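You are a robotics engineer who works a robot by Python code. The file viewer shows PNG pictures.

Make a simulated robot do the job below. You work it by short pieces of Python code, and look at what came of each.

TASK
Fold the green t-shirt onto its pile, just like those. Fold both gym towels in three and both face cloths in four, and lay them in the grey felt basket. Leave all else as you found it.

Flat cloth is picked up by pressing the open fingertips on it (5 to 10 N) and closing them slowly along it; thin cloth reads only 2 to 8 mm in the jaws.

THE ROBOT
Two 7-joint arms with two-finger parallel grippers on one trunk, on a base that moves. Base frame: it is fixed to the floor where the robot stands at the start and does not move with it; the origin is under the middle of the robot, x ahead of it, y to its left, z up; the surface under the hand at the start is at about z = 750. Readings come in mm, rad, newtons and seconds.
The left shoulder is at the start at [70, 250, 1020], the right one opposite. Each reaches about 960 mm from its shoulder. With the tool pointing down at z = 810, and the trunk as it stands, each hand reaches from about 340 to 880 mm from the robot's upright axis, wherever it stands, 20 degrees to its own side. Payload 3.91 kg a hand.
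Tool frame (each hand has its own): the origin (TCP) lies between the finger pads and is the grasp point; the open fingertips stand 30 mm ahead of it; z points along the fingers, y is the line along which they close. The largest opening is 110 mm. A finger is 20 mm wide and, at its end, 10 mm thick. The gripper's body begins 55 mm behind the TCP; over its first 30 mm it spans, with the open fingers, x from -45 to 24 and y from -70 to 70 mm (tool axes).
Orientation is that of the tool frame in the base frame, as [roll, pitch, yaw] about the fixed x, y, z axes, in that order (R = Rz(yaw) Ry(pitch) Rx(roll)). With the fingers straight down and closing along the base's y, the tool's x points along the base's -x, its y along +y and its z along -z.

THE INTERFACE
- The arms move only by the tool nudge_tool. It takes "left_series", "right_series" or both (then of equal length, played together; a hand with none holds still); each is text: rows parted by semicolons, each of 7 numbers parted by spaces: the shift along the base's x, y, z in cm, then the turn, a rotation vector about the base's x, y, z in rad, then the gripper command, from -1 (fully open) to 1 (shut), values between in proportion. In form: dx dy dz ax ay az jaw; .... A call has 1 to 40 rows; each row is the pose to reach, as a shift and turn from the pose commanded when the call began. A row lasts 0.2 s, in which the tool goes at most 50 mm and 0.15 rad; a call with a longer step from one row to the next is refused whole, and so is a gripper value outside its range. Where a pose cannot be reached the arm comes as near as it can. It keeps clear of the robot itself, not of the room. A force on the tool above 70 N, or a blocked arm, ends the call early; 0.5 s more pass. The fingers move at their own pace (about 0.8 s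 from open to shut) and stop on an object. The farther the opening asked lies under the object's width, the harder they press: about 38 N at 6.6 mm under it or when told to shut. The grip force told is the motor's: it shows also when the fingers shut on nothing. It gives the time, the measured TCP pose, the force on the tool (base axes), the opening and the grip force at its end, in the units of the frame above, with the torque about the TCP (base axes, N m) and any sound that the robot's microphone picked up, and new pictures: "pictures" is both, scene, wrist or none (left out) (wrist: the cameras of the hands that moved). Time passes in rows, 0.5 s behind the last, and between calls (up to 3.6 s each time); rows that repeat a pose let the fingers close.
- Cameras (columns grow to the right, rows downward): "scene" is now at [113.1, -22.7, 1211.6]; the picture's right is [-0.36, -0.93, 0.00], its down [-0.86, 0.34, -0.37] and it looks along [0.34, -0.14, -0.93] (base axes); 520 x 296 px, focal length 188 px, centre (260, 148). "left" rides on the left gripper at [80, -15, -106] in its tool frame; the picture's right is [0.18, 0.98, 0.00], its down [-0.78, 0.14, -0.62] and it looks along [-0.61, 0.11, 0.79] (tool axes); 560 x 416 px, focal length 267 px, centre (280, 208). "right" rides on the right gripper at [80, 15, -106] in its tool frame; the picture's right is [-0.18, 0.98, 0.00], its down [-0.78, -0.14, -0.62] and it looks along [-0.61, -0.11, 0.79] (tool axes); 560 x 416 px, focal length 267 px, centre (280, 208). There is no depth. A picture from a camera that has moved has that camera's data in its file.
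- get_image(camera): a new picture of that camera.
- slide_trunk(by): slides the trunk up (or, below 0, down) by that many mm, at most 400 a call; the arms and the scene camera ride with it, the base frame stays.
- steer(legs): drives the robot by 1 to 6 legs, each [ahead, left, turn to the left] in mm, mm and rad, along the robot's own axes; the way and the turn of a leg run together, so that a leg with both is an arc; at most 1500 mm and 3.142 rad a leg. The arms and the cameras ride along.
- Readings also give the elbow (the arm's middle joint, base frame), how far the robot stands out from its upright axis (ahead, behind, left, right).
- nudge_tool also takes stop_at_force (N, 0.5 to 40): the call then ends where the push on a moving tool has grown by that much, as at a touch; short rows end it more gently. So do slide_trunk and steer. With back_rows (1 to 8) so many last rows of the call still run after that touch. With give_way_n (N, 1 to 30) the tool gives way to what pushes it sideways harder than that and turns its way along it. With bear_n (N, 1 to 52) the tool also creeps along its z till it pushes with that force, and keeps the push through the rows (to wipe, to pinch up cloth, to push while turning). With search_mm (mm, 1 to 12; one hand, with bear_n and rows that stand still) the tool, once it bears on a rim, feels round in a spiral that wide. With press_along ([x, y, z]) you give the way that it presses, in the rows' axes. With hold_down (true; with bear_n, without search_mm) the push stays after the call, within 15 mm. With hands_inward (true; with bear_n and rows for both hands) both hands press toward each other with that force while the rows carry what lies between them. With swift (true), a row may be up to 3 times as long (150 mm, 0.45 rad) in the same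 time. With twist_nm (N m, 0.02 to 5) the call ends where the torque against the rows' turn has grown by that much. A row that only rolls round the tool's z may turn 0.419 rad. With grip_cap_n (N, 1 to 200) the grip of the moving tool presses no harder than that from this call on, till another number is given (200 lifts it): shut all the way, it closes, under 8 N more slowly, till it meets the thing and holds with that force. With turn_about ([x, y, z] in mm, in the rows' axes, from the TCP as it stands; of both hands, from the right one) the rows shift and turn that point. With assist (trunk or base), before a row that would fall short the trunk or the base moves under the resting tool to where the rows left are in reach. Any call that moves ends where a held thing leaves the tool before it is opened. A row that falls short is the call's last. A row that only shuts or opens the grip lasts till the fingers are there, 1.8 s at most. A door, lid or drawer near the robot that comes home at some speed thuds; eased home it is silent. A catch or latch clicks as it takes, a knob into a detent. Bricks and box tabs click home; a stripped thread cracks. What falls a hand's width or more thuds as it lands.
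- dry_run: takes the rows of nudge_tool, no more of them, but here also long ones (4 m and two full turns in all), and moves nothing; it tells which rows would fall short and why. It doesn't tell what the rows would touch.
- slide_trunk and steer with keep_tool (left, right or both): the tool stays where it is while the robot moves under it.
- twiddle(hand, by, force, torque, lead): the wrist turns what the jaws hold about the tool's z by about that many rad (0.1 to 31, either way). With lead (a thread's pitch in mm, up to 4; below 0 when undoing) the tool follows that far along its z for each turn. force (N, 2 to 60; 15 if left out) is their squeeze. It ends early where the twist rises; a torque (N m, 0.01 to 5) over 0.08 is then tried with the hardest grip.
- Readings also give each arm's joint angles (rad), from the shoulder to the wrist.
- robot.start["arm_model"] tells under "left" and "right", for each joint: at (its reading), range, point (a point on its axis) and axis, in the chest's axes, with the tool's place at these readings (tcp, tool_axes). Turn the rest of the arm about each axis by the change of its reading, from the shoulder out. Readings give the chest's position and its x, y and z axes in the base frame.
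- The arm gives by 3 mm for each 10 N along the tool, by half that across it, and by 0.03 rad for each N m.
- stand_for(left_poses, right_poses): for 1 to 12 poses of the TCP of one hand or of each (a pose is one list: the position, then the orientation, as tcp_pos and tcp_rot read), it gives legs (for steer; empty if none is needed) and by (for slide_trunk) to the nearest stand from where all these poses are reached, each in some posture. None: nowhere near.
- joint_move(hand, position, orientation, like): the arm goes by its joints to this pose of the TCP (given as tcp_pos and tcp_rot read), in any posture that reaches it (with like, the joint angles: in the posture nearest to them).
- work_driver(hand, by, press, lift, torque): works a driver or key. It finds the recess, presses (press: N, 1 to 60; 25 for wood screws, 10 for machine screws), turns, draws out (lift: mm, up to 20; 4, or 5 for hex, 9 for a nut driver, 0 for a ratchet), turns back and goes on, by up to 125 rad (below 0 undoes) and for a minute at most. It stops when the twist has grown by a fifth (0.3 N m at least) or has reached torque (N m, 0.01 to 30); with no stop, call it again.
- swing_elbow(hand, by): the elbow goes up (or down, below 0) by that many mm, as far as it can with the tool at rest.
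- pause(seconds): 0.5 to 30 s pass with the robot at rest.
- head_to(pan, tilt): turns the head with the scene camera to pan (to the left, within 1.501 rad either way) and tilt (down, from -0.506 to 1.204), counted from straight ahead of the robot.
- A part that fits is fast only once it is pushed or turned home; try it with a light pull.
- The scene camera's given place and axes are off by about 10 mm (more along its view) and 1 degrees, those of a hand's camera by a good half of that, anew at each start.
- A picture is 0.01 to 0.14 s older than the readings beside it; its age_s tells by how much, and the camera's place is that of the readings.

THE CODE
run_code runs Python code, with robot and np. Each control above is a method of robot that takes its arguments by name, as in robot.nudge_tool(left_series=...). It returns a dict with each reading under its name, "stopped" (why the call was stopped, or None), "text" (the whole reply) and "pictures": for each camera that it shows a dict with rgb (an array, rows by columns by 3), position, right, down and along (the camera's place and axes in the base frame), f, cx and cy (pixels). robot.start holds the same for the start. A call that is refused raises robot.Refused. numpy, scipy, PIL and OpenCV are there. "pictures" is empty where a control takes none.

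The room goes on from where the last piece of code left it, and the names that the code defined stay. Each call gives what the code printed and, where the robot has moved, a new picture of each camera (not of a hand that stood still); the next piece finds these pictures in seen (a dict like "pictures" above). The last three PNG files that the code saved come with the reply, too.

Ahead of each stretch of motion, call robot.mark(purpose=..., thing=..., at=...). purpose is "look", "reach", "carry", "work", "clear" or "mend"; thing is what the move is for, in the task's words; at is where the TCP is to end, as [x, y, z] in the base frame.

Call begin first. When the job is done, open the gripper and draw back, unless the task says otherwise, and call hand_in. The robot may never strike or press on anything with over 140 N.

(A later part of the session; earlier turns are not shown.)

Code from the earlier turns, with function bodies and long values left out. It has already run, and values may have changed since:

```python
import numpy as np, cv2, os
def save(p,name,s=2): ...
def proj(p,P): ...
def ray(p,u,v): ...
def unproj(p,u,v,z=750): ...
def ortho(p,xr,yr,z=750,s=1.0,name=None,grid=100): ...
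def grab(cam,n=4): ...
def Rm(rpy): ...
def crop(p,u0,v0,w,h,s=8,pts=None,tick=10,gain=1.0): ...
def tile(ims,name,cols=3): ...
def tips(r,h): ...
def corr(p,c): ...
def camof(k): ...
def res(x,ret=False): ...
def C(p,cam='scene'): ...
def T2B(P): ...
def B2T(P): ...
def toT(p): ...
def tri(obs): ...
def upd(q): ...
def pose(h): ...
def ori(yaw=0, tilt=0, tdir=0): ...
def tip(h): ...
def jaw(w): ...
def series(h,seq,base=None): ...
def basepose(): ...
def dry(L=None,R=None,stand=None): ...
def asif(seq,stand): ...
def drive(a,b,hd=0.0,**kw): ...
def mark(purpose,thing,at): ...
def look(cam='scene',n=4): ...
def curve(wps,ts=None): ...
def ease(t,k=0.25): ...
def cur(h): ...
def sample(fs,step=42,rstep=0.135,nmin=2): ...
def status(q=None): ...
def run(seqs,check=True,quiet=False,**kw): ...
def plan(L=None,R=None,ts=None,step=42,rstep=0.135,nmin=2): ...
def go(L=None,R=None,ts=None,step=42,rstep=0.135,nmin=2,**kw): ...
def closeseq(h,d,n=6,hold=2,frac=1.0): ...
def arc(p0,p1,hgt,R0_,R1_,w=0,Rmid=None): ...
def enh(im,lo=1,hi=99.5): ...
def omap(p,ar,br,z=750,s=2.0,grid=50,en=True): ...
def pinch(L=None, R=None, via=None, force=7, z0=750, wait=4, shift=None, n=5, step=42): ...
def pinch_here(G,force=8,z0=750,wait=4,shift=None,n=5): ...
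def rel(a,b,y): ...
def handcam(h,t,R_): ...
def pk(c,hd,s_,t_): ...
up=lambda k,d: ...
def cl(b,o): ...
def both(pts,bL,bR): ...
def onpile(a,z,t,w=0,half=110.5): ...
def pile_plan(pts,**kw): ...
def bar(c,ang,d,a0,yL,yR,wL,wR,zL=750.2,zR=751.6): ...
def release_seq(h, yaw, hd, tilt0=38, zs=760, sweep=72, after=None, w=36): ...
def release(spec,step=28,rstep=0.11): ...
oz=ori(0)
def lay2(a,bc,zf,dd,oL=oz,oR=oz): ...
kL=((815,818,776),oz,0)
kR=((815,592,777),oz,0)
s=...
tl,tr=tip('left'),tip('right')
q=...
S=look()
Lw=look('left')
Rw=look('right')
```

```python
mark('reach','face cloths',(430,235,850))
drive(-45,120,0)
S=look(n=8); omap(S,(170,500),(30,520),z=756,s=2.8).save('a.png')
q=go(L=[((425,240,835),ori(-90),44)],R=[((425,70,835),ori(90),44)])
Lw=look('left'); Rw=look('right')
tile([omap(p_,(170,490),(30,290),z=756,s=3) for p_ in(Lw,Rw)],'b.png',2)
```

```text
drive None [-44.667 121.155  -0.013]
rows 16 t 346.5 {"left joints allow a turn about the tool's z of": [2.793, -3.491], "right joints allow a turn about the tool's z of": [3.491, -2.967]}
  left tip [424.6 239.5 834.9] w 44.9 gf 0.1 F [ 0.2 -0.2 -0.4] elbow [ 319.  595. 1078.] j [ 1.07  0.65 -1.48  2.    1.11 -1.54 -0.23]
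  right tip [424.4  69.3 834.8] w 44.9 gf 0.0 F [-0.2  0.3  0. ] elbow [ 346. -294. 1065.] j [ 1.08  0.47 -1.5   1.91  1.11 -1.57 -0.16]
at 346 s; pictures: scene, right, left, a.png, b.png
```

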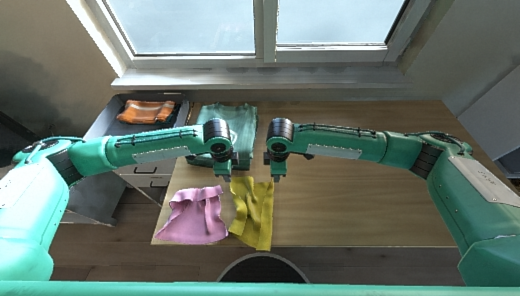

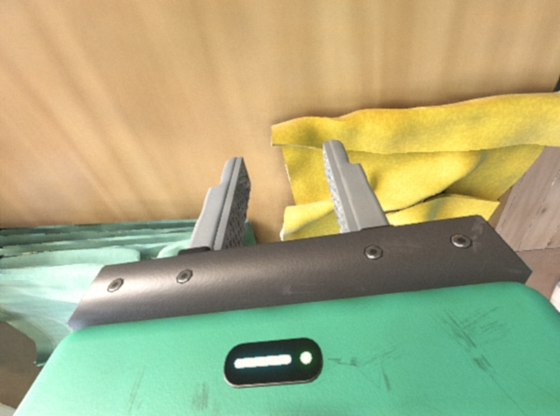

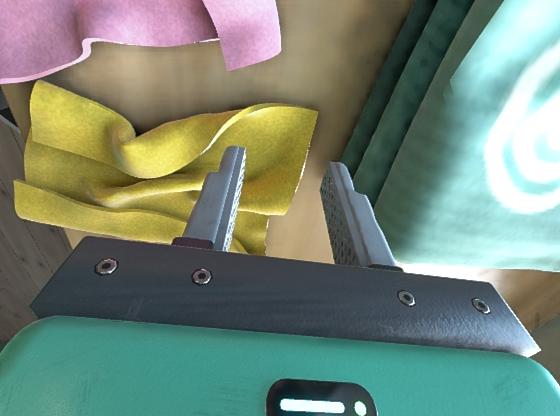

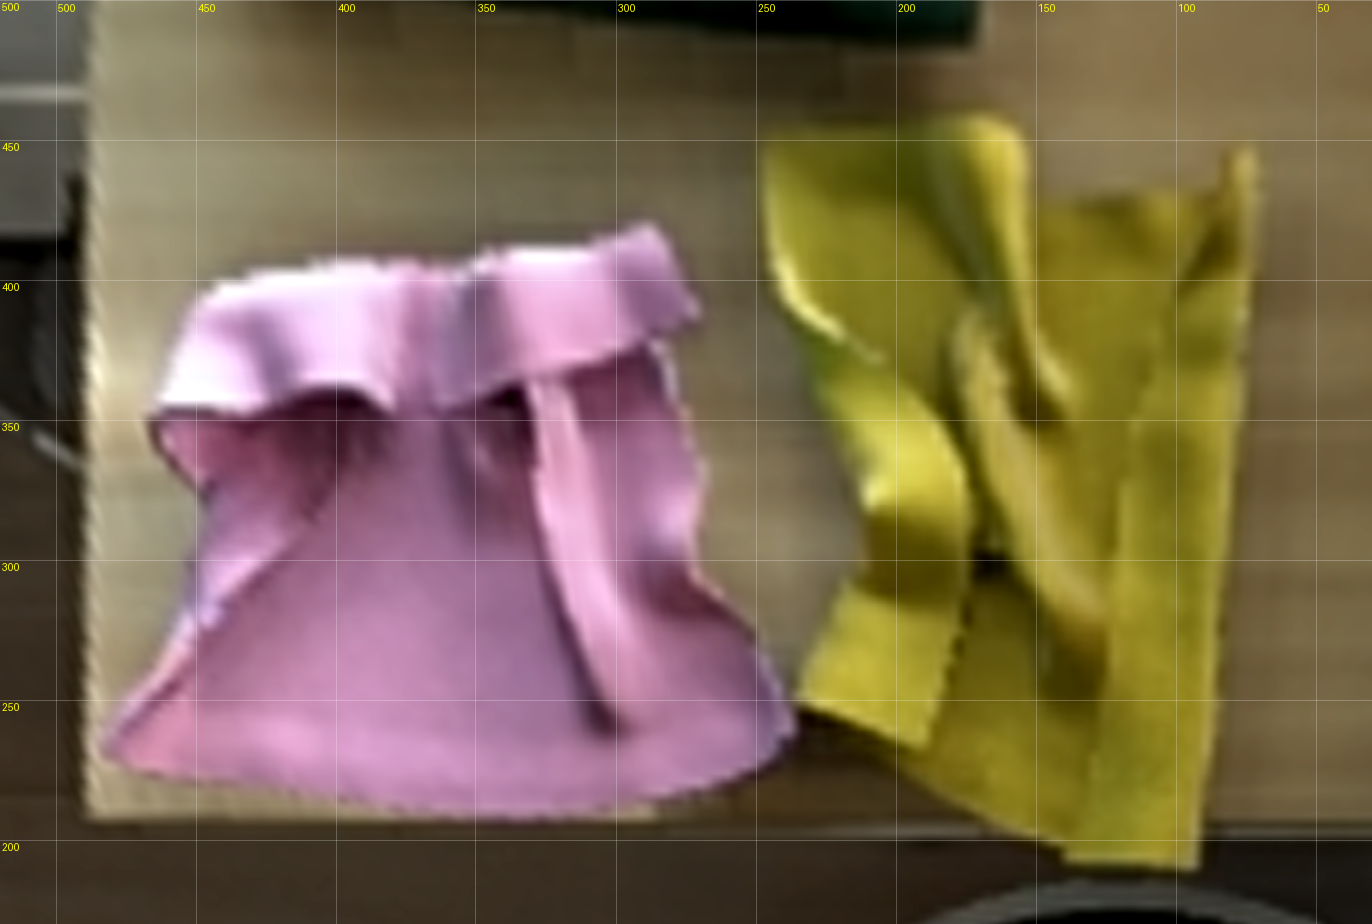

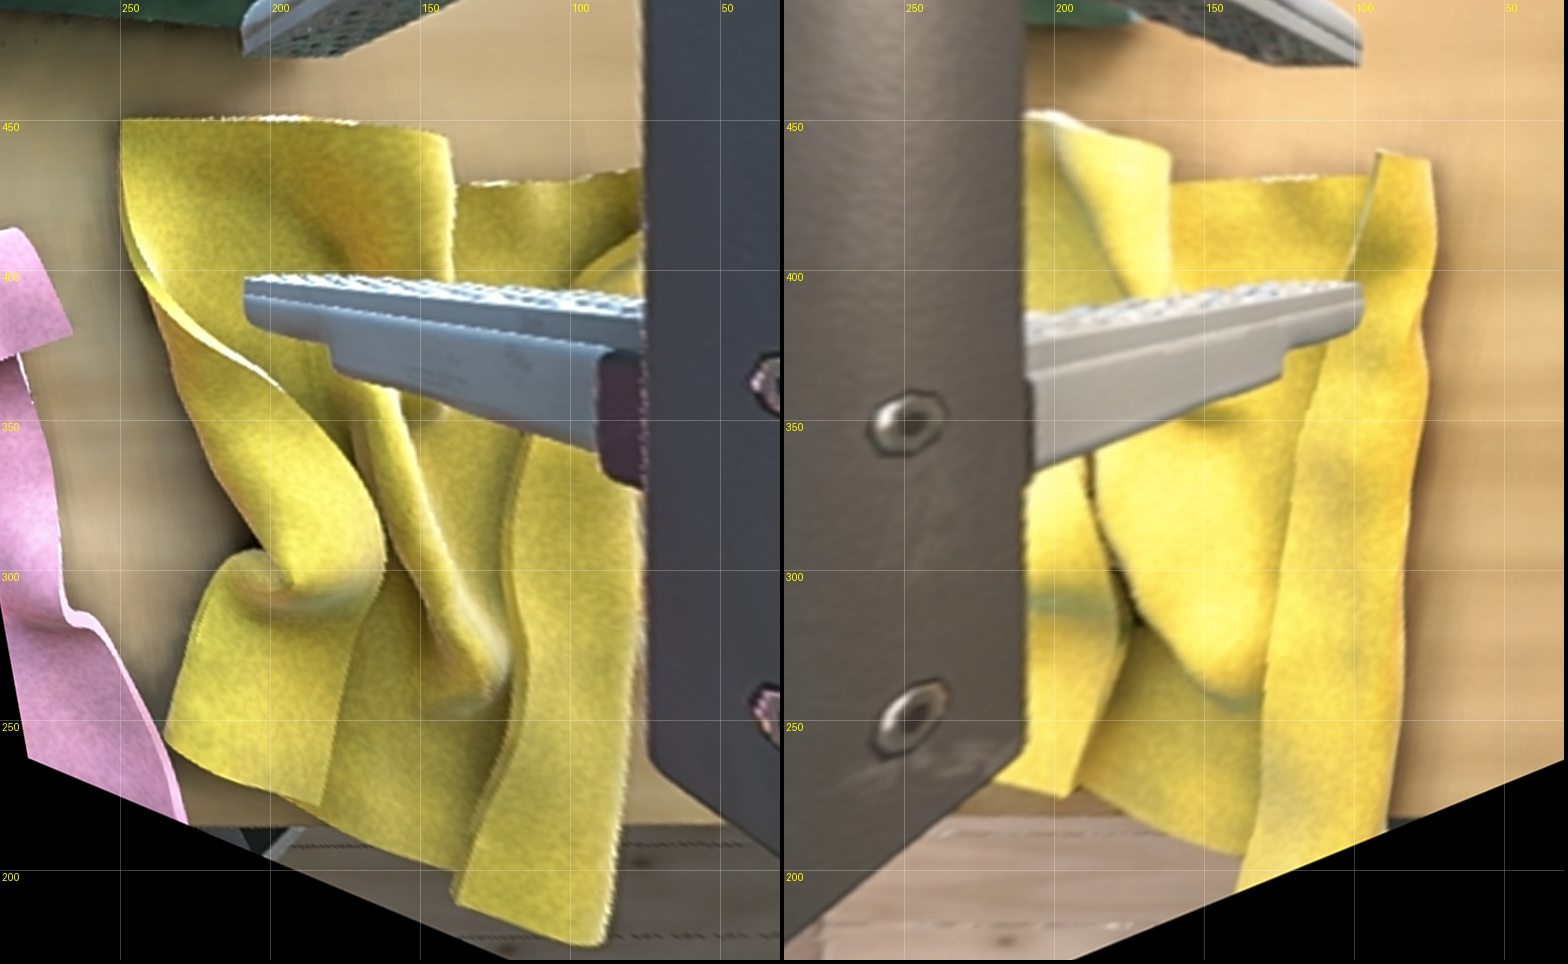

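```python
import inspect
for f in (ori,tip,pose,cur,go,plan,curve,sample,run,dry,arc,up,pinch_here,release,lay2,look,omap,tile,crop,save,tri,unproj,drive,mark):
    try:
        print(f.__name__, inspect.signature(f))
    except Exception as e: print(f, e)
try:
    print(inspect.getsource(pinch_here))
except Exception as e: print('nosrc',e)
status()
ps=look('scene',4); pl=look('left',3); pr=look('right',3)
save(ps,'s.png',2); save(pl,'l.png',2); save(pr,'r.png',2)
```

```text
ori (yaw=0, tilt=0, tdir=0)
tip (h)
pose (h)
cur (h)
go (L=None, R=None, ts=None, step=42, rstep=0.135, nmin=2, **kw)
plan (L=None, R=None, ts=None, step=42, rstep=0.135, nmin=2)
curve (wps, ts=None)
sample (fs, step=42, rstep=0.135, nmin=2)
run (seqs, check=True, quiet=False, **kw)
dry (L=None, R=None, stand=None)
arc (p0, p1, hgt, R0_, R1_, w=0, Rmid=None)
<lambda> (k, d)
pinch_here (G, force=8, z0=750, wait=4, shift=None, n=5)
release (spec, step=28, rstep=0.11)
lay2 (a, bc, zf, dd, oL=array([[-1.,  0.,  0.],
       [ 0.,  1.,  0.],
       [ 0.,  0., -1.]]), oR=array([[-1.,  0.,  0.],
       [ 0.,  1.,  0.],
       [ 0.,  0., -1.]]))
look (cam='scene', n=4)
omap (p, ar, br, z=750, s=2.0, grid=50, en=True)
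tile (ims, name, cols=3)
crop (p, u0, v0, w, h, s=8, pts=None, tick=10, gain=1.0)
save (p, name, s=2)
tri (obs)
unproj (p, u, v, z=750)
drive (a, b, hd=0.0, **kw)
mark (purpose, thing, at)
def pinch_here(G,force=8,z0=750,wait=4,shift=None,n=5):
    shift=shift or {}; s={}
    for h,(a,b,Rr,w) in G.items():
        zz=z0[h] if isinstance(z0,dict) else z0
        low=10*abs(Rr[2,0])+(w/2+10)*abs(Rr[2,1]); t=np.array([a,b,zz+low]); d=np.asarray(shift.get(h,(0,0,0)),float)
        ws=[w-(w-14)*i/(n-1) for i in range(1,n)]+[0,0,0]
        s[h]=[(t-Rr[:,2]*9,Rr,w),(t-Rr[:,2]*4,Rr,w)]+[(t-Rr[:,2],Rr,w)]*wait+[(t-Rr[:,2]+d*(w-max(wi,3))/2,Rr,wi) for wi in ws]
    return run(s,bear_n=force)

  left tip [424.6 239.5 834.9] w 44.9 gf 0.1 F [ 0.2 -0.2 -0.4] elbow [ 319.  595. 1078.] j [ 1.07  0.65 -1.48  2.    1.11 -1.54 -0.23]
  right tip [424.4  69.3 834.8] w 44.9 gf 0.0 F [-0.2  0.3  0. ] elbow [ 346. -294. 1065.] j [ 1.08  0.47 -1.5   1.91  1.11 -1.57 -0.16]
at 346 s; pictures: s.png, l.png, r.png
```

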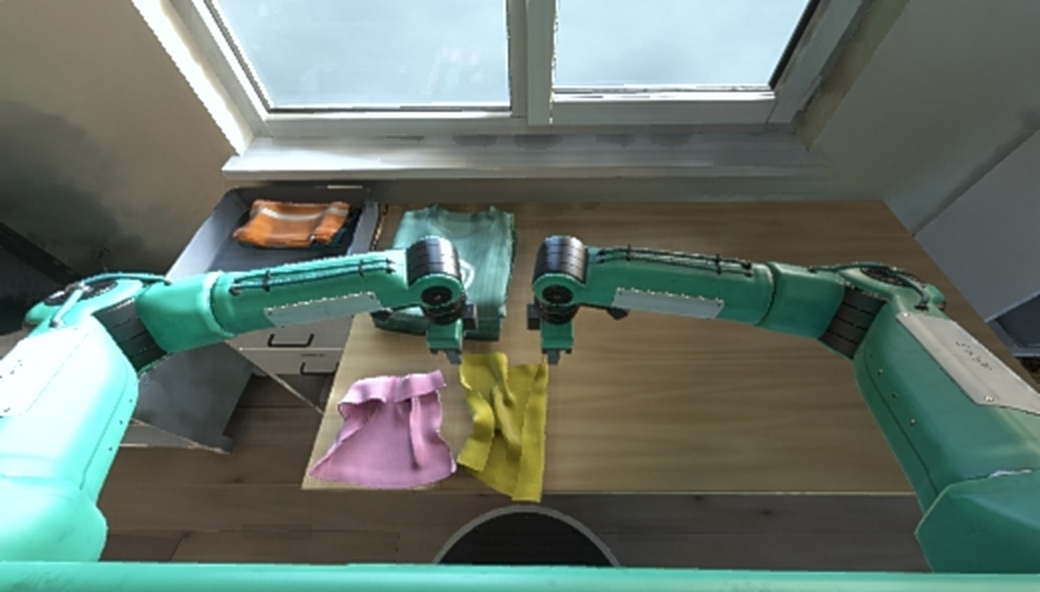

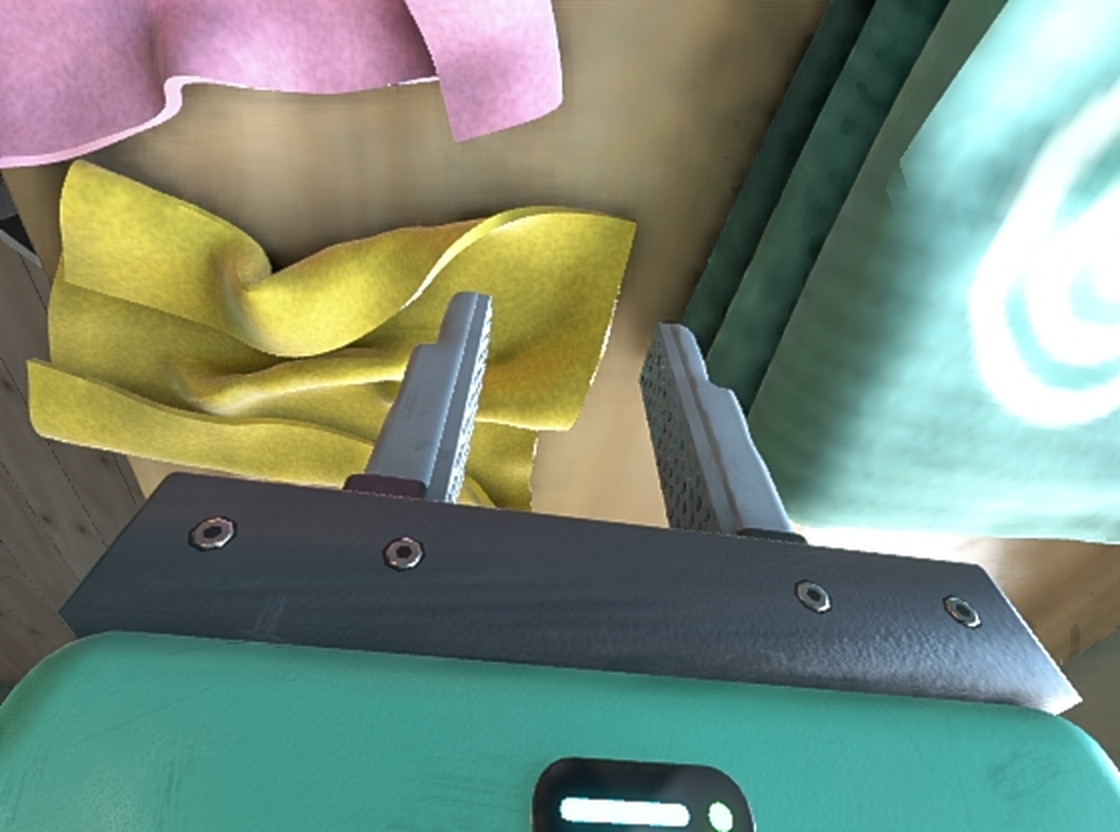

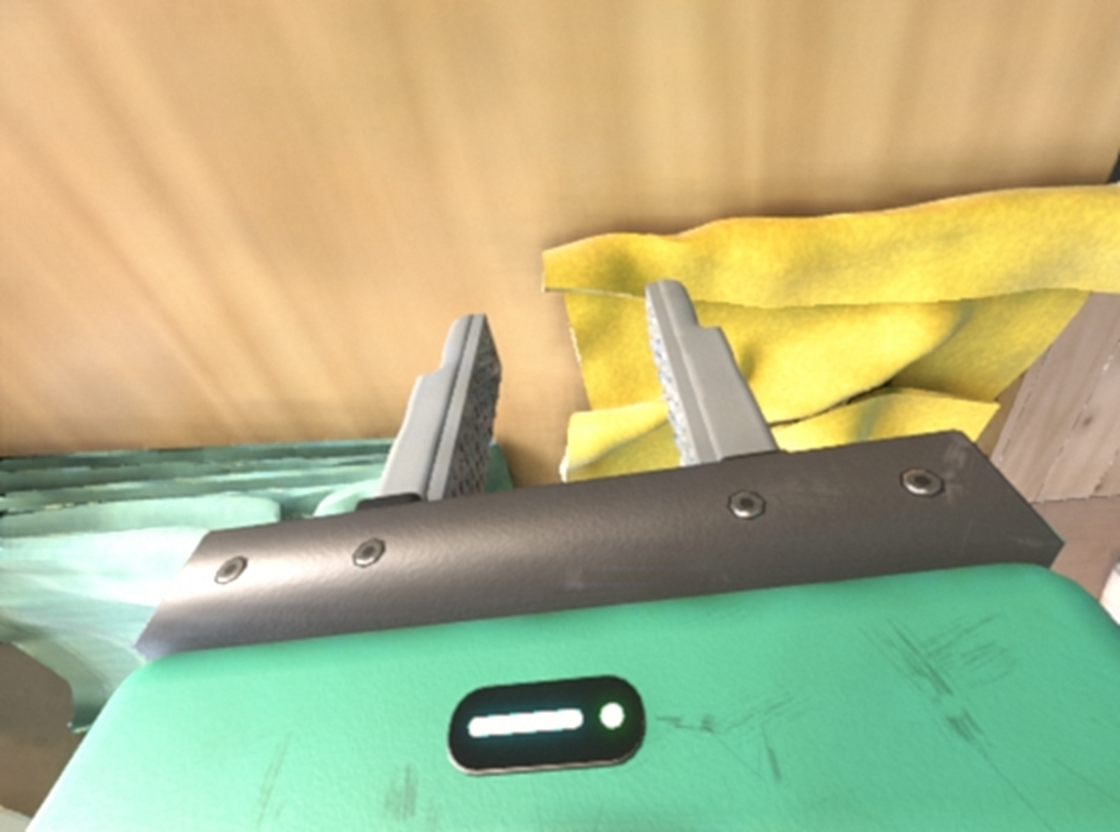

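```python
tile([omap(ps,(160,500),(20,300),z=757,s=2),omap(pl,(160,500),(20,300),z=757,s=2),omap(pr,(160,500),(20,300),z=757,s=2)],'m.png',3)
```

```text
at 346 s; pictures: m.png
```

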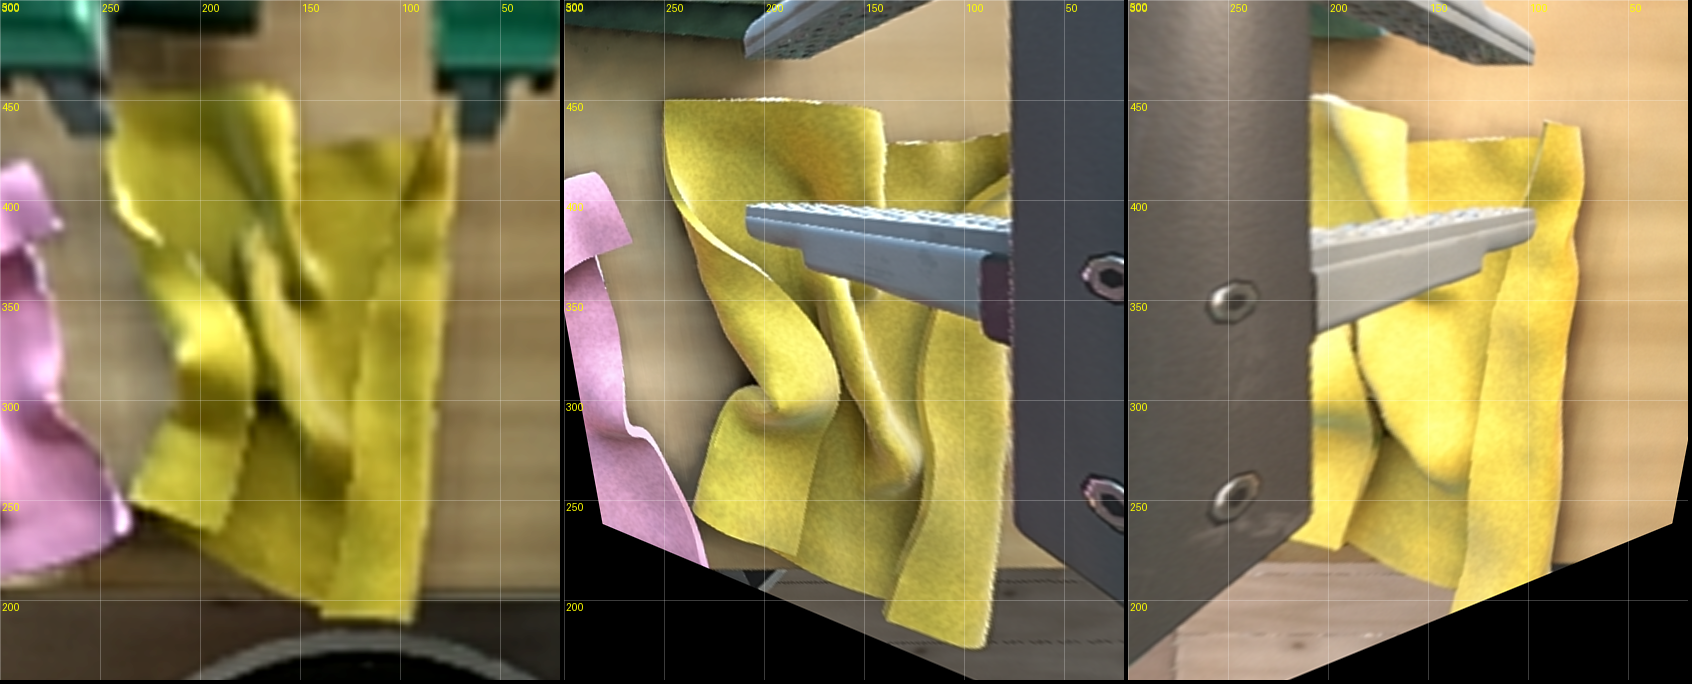

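```python
print(ps['position'],pl['position'],pr['position'])
tile([crop(pr,255,85,160,160,s=5,gain=0.8),crop(pl,170,85,160,160,s=5)],'a.png',2)
tile([crop(ps,220,168,64,90,s=11,tick=5),crop(ps,150,175,84,76,s=11,tick=5)],'b.png',2)
```

```text
[ 104.671  118.415 1442.925] [408.274 312.934 966.256] [413.383  -5.862 973.29 ]
at 346 s; pictures: a.png, b.png
```

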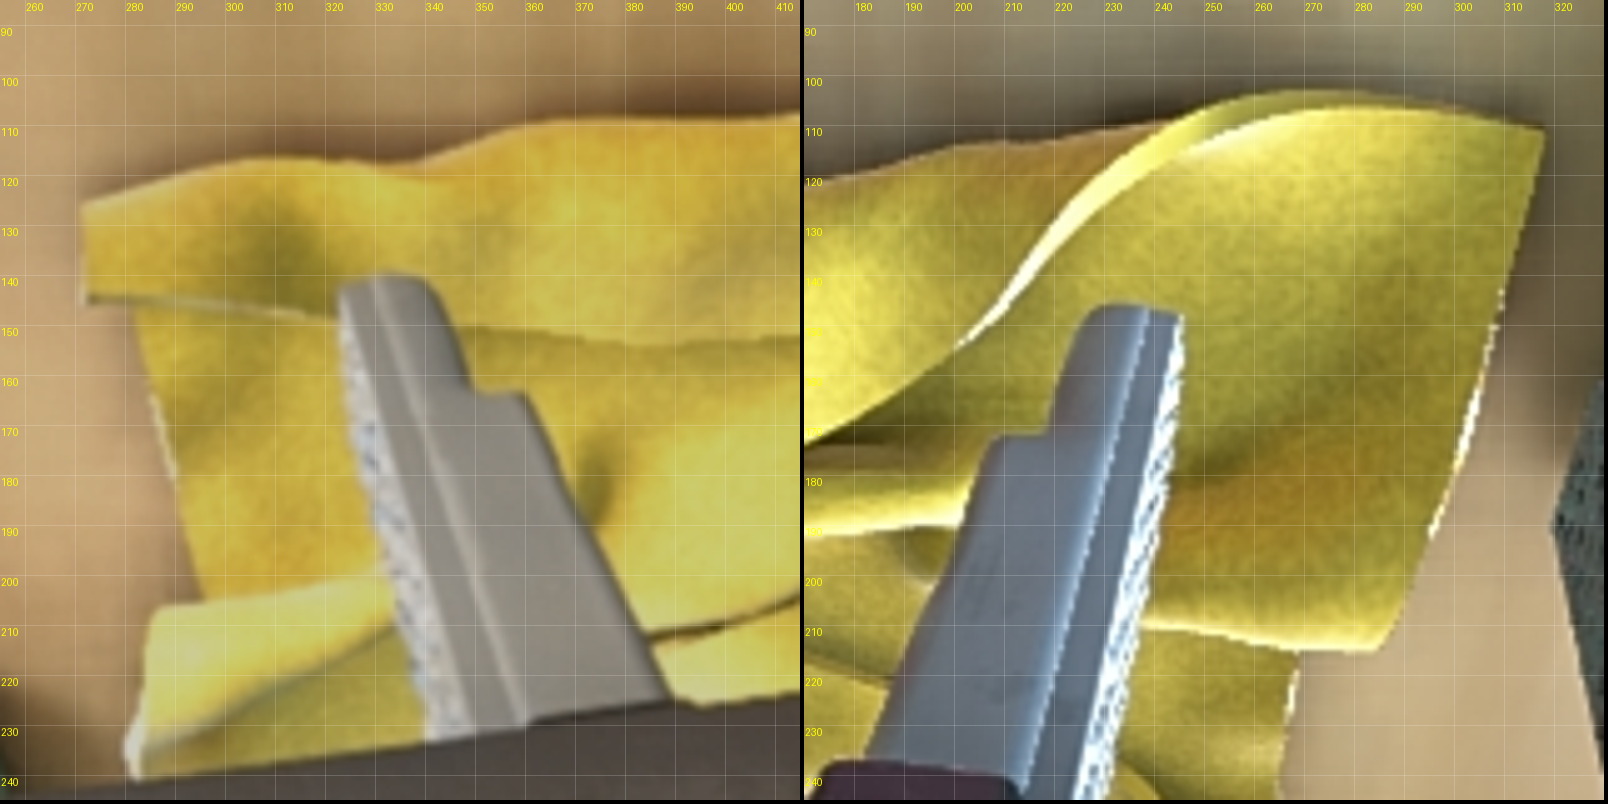

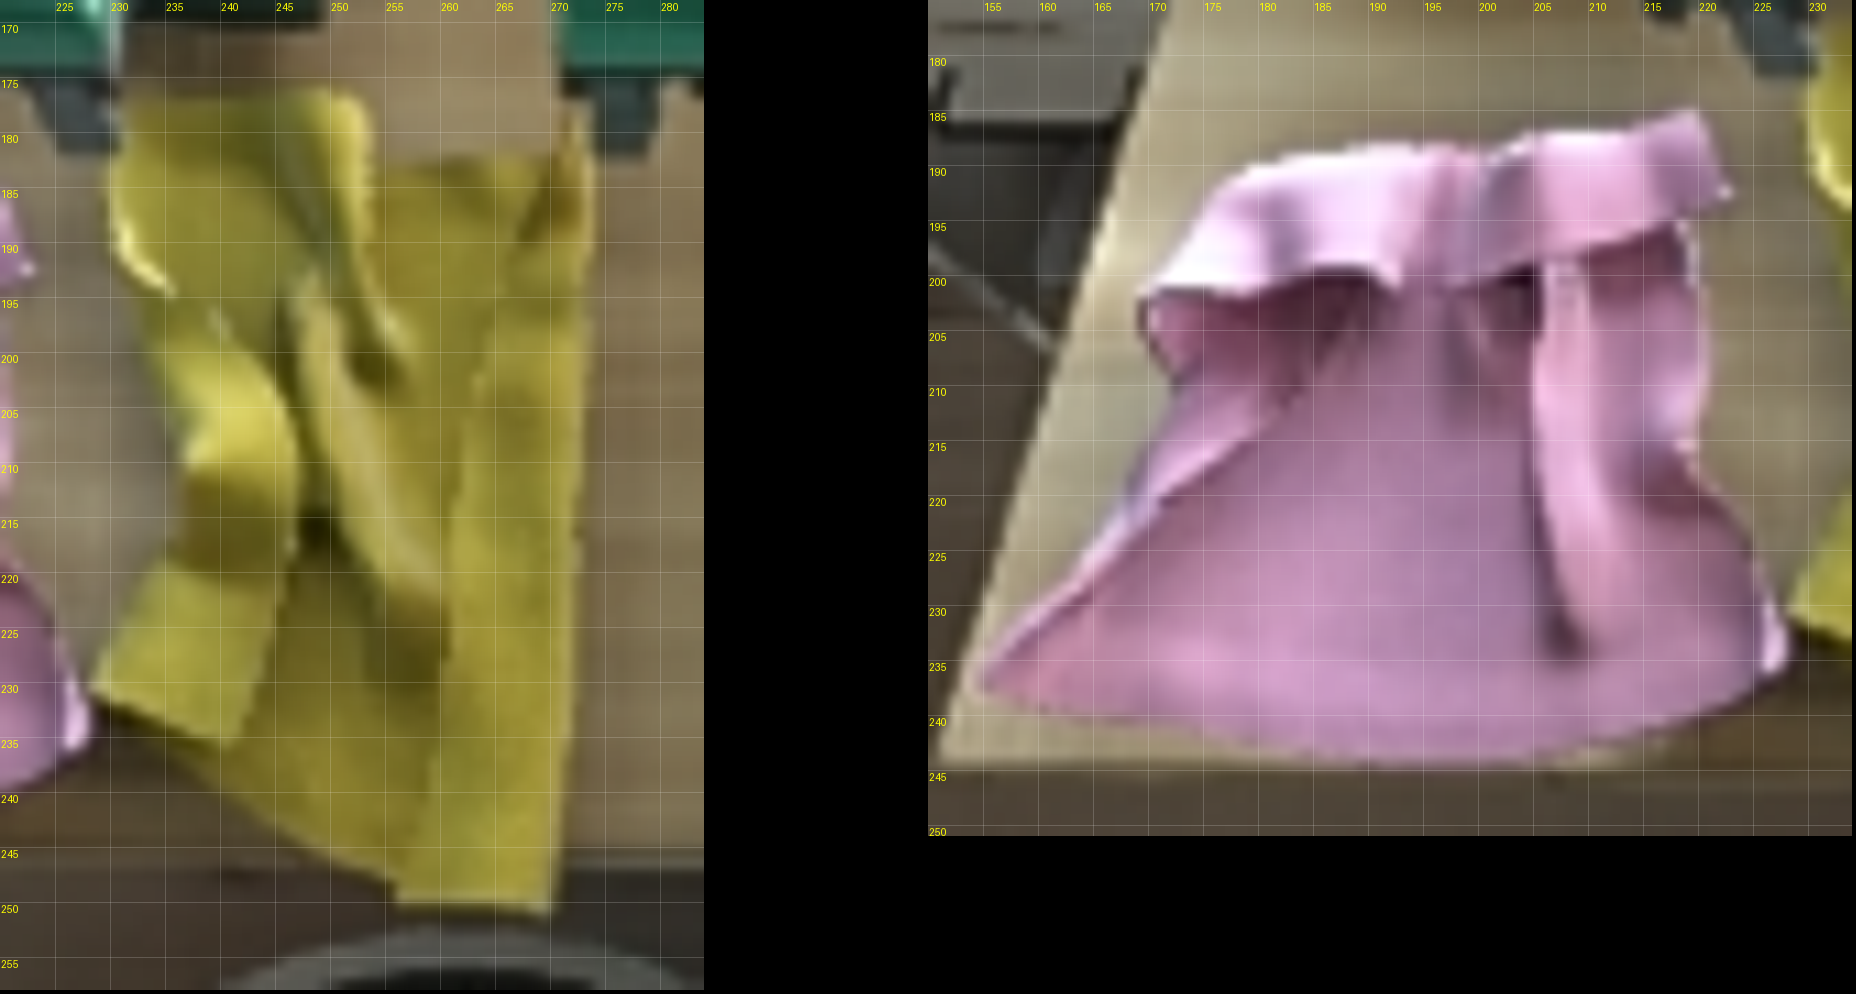

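```python
def match(pA,uv,pB,poly,zs=np.arange(750,800,0.5)):
    poly=np.array(poly,float); dense=np.concatenate([np.linspace(poly[i],poly[i+1],30) for i in range(len(poly)-1)])
    best=None
    for z in zs:
        P=unproj(pA,*uv,z); q=proj(pB,P)[0]; d=np.linalg.norm(dense-q,axis=1).min()
        if best is None or d<best[0]: best=(round(d,1),np.round(P,0))
    return best
poly=[(272,146),(282,146),(300,147),(322,149),(350,150),(380,153),(410,152),(470,150)]
for uv in [(272,178),(269.5,183),(267,190),(263.5,197),(262,205),(261,220)]: print(uv,match(ps,uv,pr,poly))
print(tri([(ps,(272,178)),(pr,(272,146))]))
polyL=[(318,111),(290,105),(270,103),(250,108),(235,117),(220,131),(208,146),(200,155),(170,174),(150,178)]
for uv in [(230,183),(230.5,188),(232,192),(235,194.5),(240,197.5),(245,202),(247,210)]: print(uv,match(ps,uv,pl,polyL))
print('Zridge',tri([(pl,(285,214)),(pr,(285,207))]))
print(unproj(pl,318,111,753),unproj(pl,308,150,753),unproj(pr,282,148,753),unproj(pr,295,203,753))
```

```text
(272, 178) (np.float64(0.1), array([436.,  80., 784.]))
(269.5, 183) (np.float64(0.1), array([421.,  90., 770.]))
(267, 190) (np.float64(0.3), array([395., 100., 764.]))
(263.5, 197) (np.float64(1.7), array([372., 114., 750.]))
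(262, 205) (np.float64(0.3), array([341., 120., 752.]))
(261, 220) (np.float64(0.1), array([284., 123., 762.]))
(array([436.373,  80.529, 782.477]), [[-0.0, -0.1], [0.2, -0.2]])
(230, 183) (np.float64(1.1), array([431., 248., 750.]))
(230.5, 188) (np.float64(2.9), array([410., 244., 750.]))
(232, 192) (np.float64(0.1), array([379., 231., 784.]))
(235, 194.5) (np.float64(0.1), array([374., 221., 772.]))
(240, 197.5) (np.float64(1.8), array([363., 201., 769.]))
(245, 202) (np.float64(3.0), array([353., 184., 750.]))
(247, 210) (np.float64(3.1), array([318., 174., 767.]))
Zridge (array([440.645, 152.651, 767.916]), [[-1.7, -0.4], [-1.7, 0.5]])
[450.638 248.941 753.   ] [450.967 214.883 753.   ] [431.738  97.587 753.   ] [429.676 160.633 753.   ]
at 346 s; pictures: none, as the robot has not moved
```

```python
oL=ori(-90); oR=ori(90); oRt=ori(90,22,90)
Lw=[((423,222,790),oL,42),((423,221,763),oL,42),((423,236,759),oL,42)]
Rw=[((402,105,812),ori(90,14,90),42),((400,122,792),oRt,42),((400,126,780),oRt,42)]
print(dry(Lw,Rw)['text'])
print(dry([Lw[-1]]*3,[((400,127,757),oRt,42),((400,90,757),ori(90,15,90),42),((400,40,757),oR,42)])['text'])
```

```text
every row is in reach
every row is in reach
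at 346 s; pictures: scene
```

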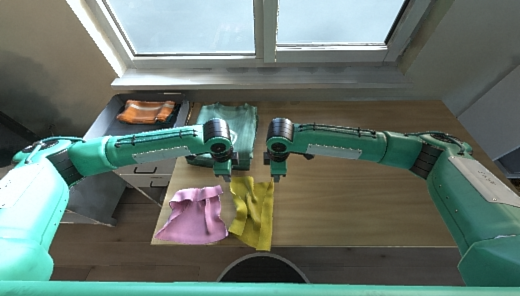

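```python
mark('reach','yellow face cloth',(423,236,780))
q=go(L=Lw,R=Rw,step=25,quiet=True)
if not q['stopped']:
    q=pinch_here({'left':(423,236,oL,42)},force=8,z0=750,wait=3)
ps=look('scene',3); pl=look('left',2); pr=look('right',2)
save(pl,'l.png',2); save(pr,'r.png',2)
```

```text
rows 12 t 352.5 {'left_mean force': [0.1, 0.29, 8.58], 'right_mean force': [-0.44, 0.13, 0.09], "left joints allow a turn about the tool's z of": [2.967, -4.363]}
  left tip [423.9 235.9 749.5] w 4.1 gf 37.5 F [1.5 0.1 7. ] elbow [ 305.  582. 1040.] j [ 0.96  0.61 -1.54  1.86  0.99 -1.41 -0.28]
  right tip [399.8 125.8 780.5] w 41.8 gf 0.0 F [-0.4  0.6  0.1] elbow [ 296. -314. 1008.] j [ 0.87  0.52 -1.44  1.9   1.02 -1.16 -0.26]
at 353 s; pictures: scene, right, left, l.png, r.png
```

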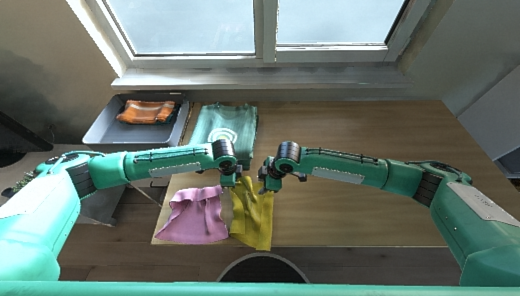

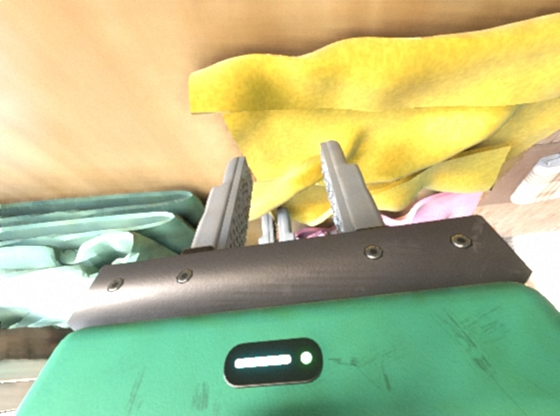

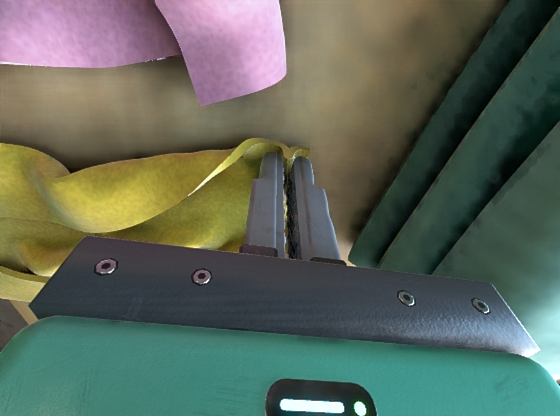

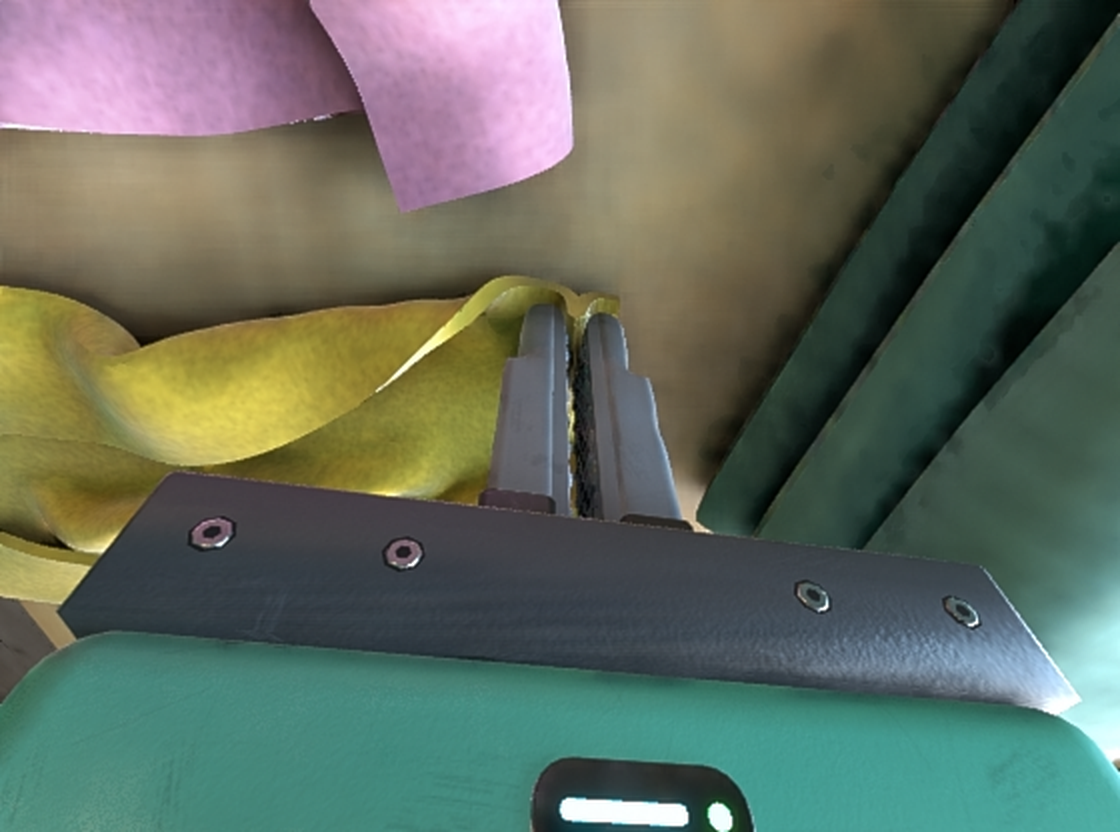

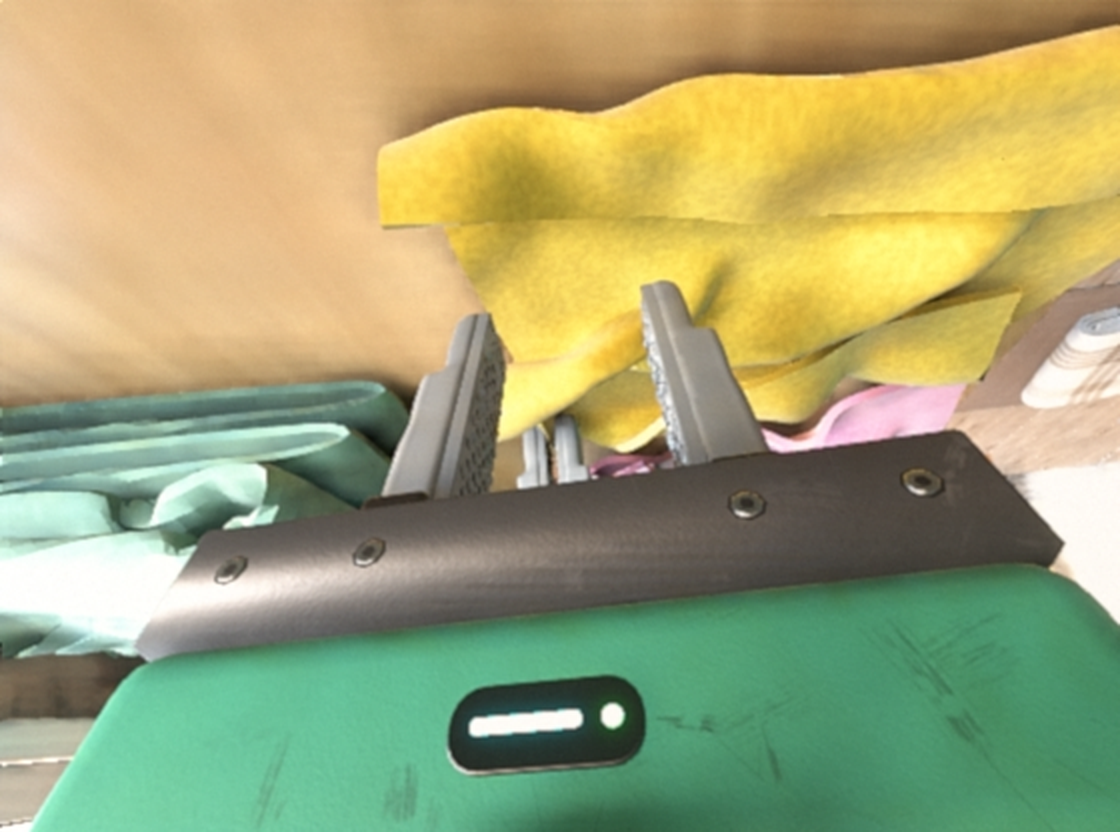

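```python
tile([omap(ps,(300,500),(20,280),z=755,s=3),omap(pr,(300,500),(20,280),z=755,s=3)],'m.png',2)
```

```text
at 353 s; pictures: m.png
```

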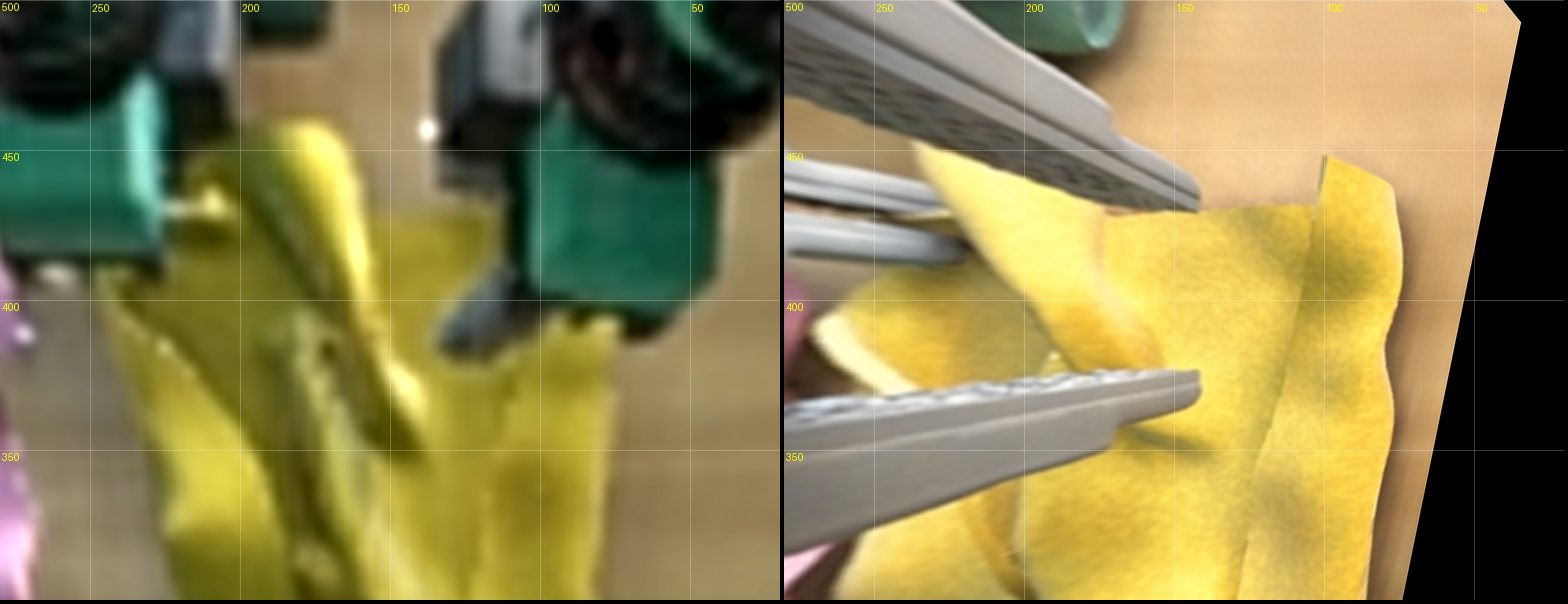

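```python
mark('work','yellow face cloth',(404,58,784))
q=go(R=[((403,127,760),oRt,35),((404,122,756.5),oRt,35),((405,95,755.5),ori(90,13,90),35),((406,58,754),oR,35)],step=14,rstep=0.07)
ps=look('scene',3); pr=look('right',2)
save(pr,'r.png',2)
tile([omap(ps,(180,500),(-30,280),z=755,s=2.5),omap(pr,(180,500),(-30,280),z=755,s=2.5)],'m.png',2)
```

```text
rows 10 t 354.8 {"right joints allow a turn about the tool's z of": [4.189, -2.967]}
  left tip [423.9 235.9 749.5] w 4.1 gf 37.9 F [1.7 0.  7.2] elbow [ 305.  582. 1040.] j [ 0.96  0.61 -1.54  1.86  0.99 -1.41 -0.28]
  right tip [406.1  57.8 754.1] w 34.7 gf 0.1 F [-0.3  0.4  0.2] elbow [ 321. -298. 1029.] j [ 0.97  0.48 -1.57  1.85  0.98 -1.46 -0.18]
at 355 s; pictures: scene, right, r.png, m.png
```

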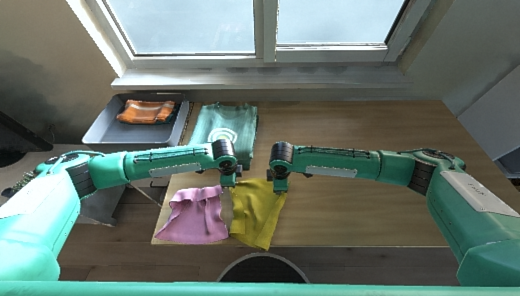

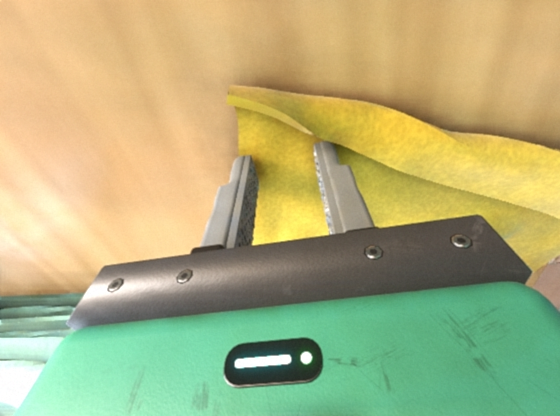

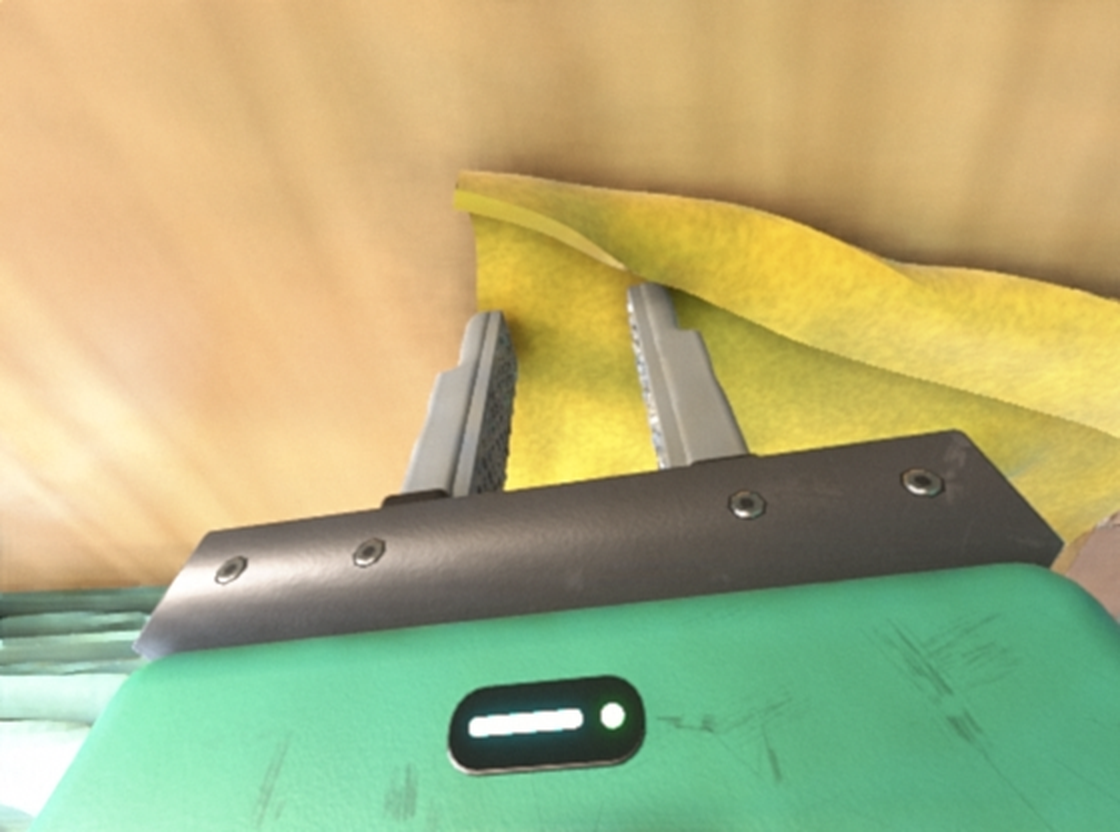

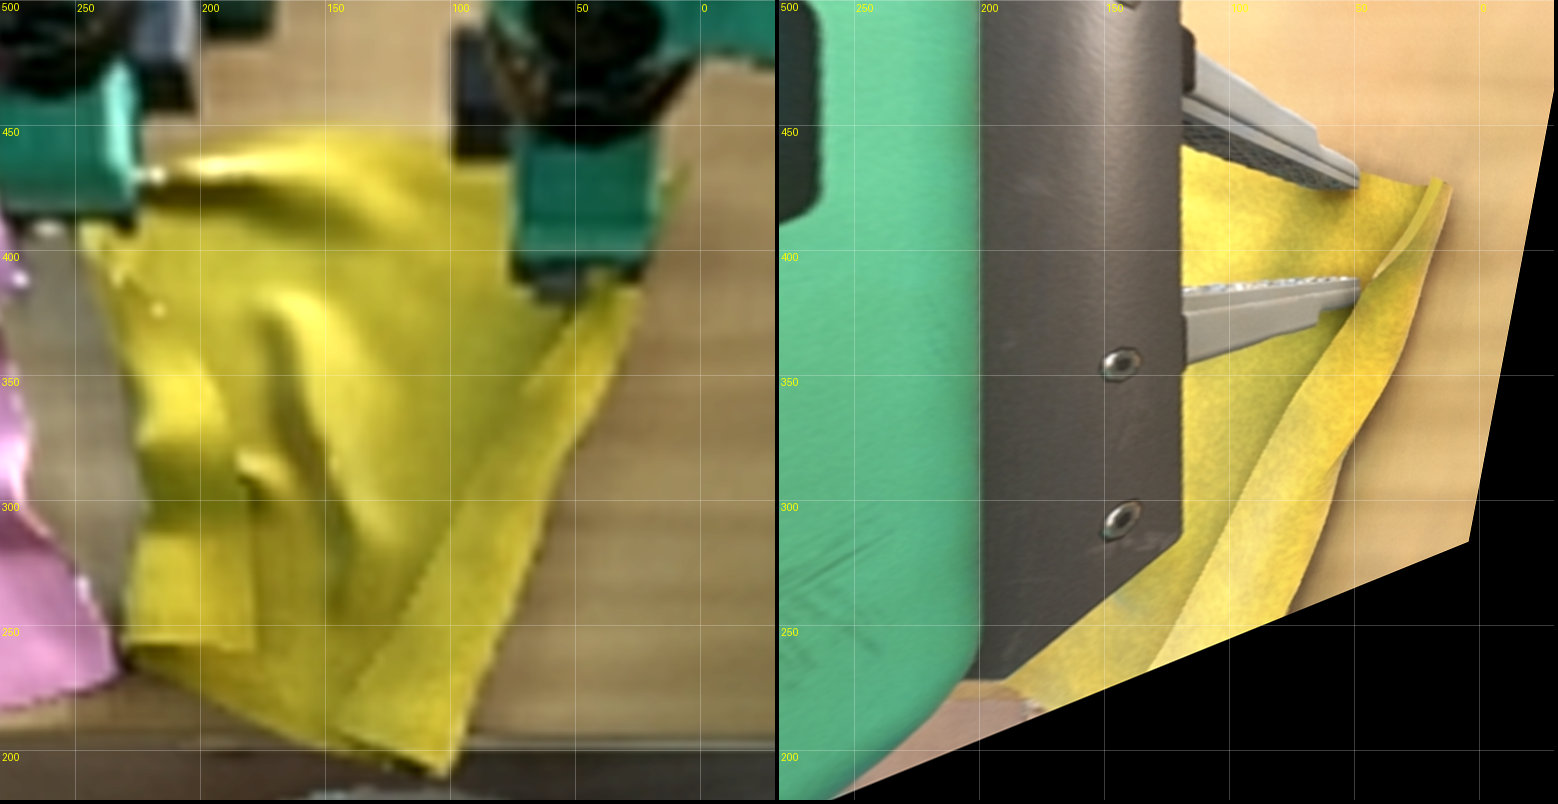

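```python
mark('work','yellow face cloth',(403,4,784))
q=go(R=[((403,4,753.5),oR,38)],step=14,rstep=0.07)
ps=look('scene',3); pr=look('right',2)
save(pr,'r.png',2)
tile([omap(ps,(180,500),(-50,280),z=755,s=2.5),omap(pr,(180,500),(-50,280),z=755,s=2.5)],'m.png',2)
```

```text
rows 6 t 356.3 {"right joints allow a turn about the tool's z of": [4.363, -2.967]}
  left tip [423.9 235.9 749.5] w 4.1 gf 38.1 F [1.6 0.2 7.1] elbow [ 305.  582. 1040.] j [ 0.96  0.61 -1.54  1.86  0.99 -1.41 -0.28]
  right tip [402.8   4.1 753.3] w 37.7 gf 0.1 F [-0.2  0.8  0.3] elbow [ 297. -347. 1040.] j [ 0.96  0.62 -1.56  1.92  0.98 -1.42 -0.24]
at 356 s; pictures: scene, right, r.png, m.png
```

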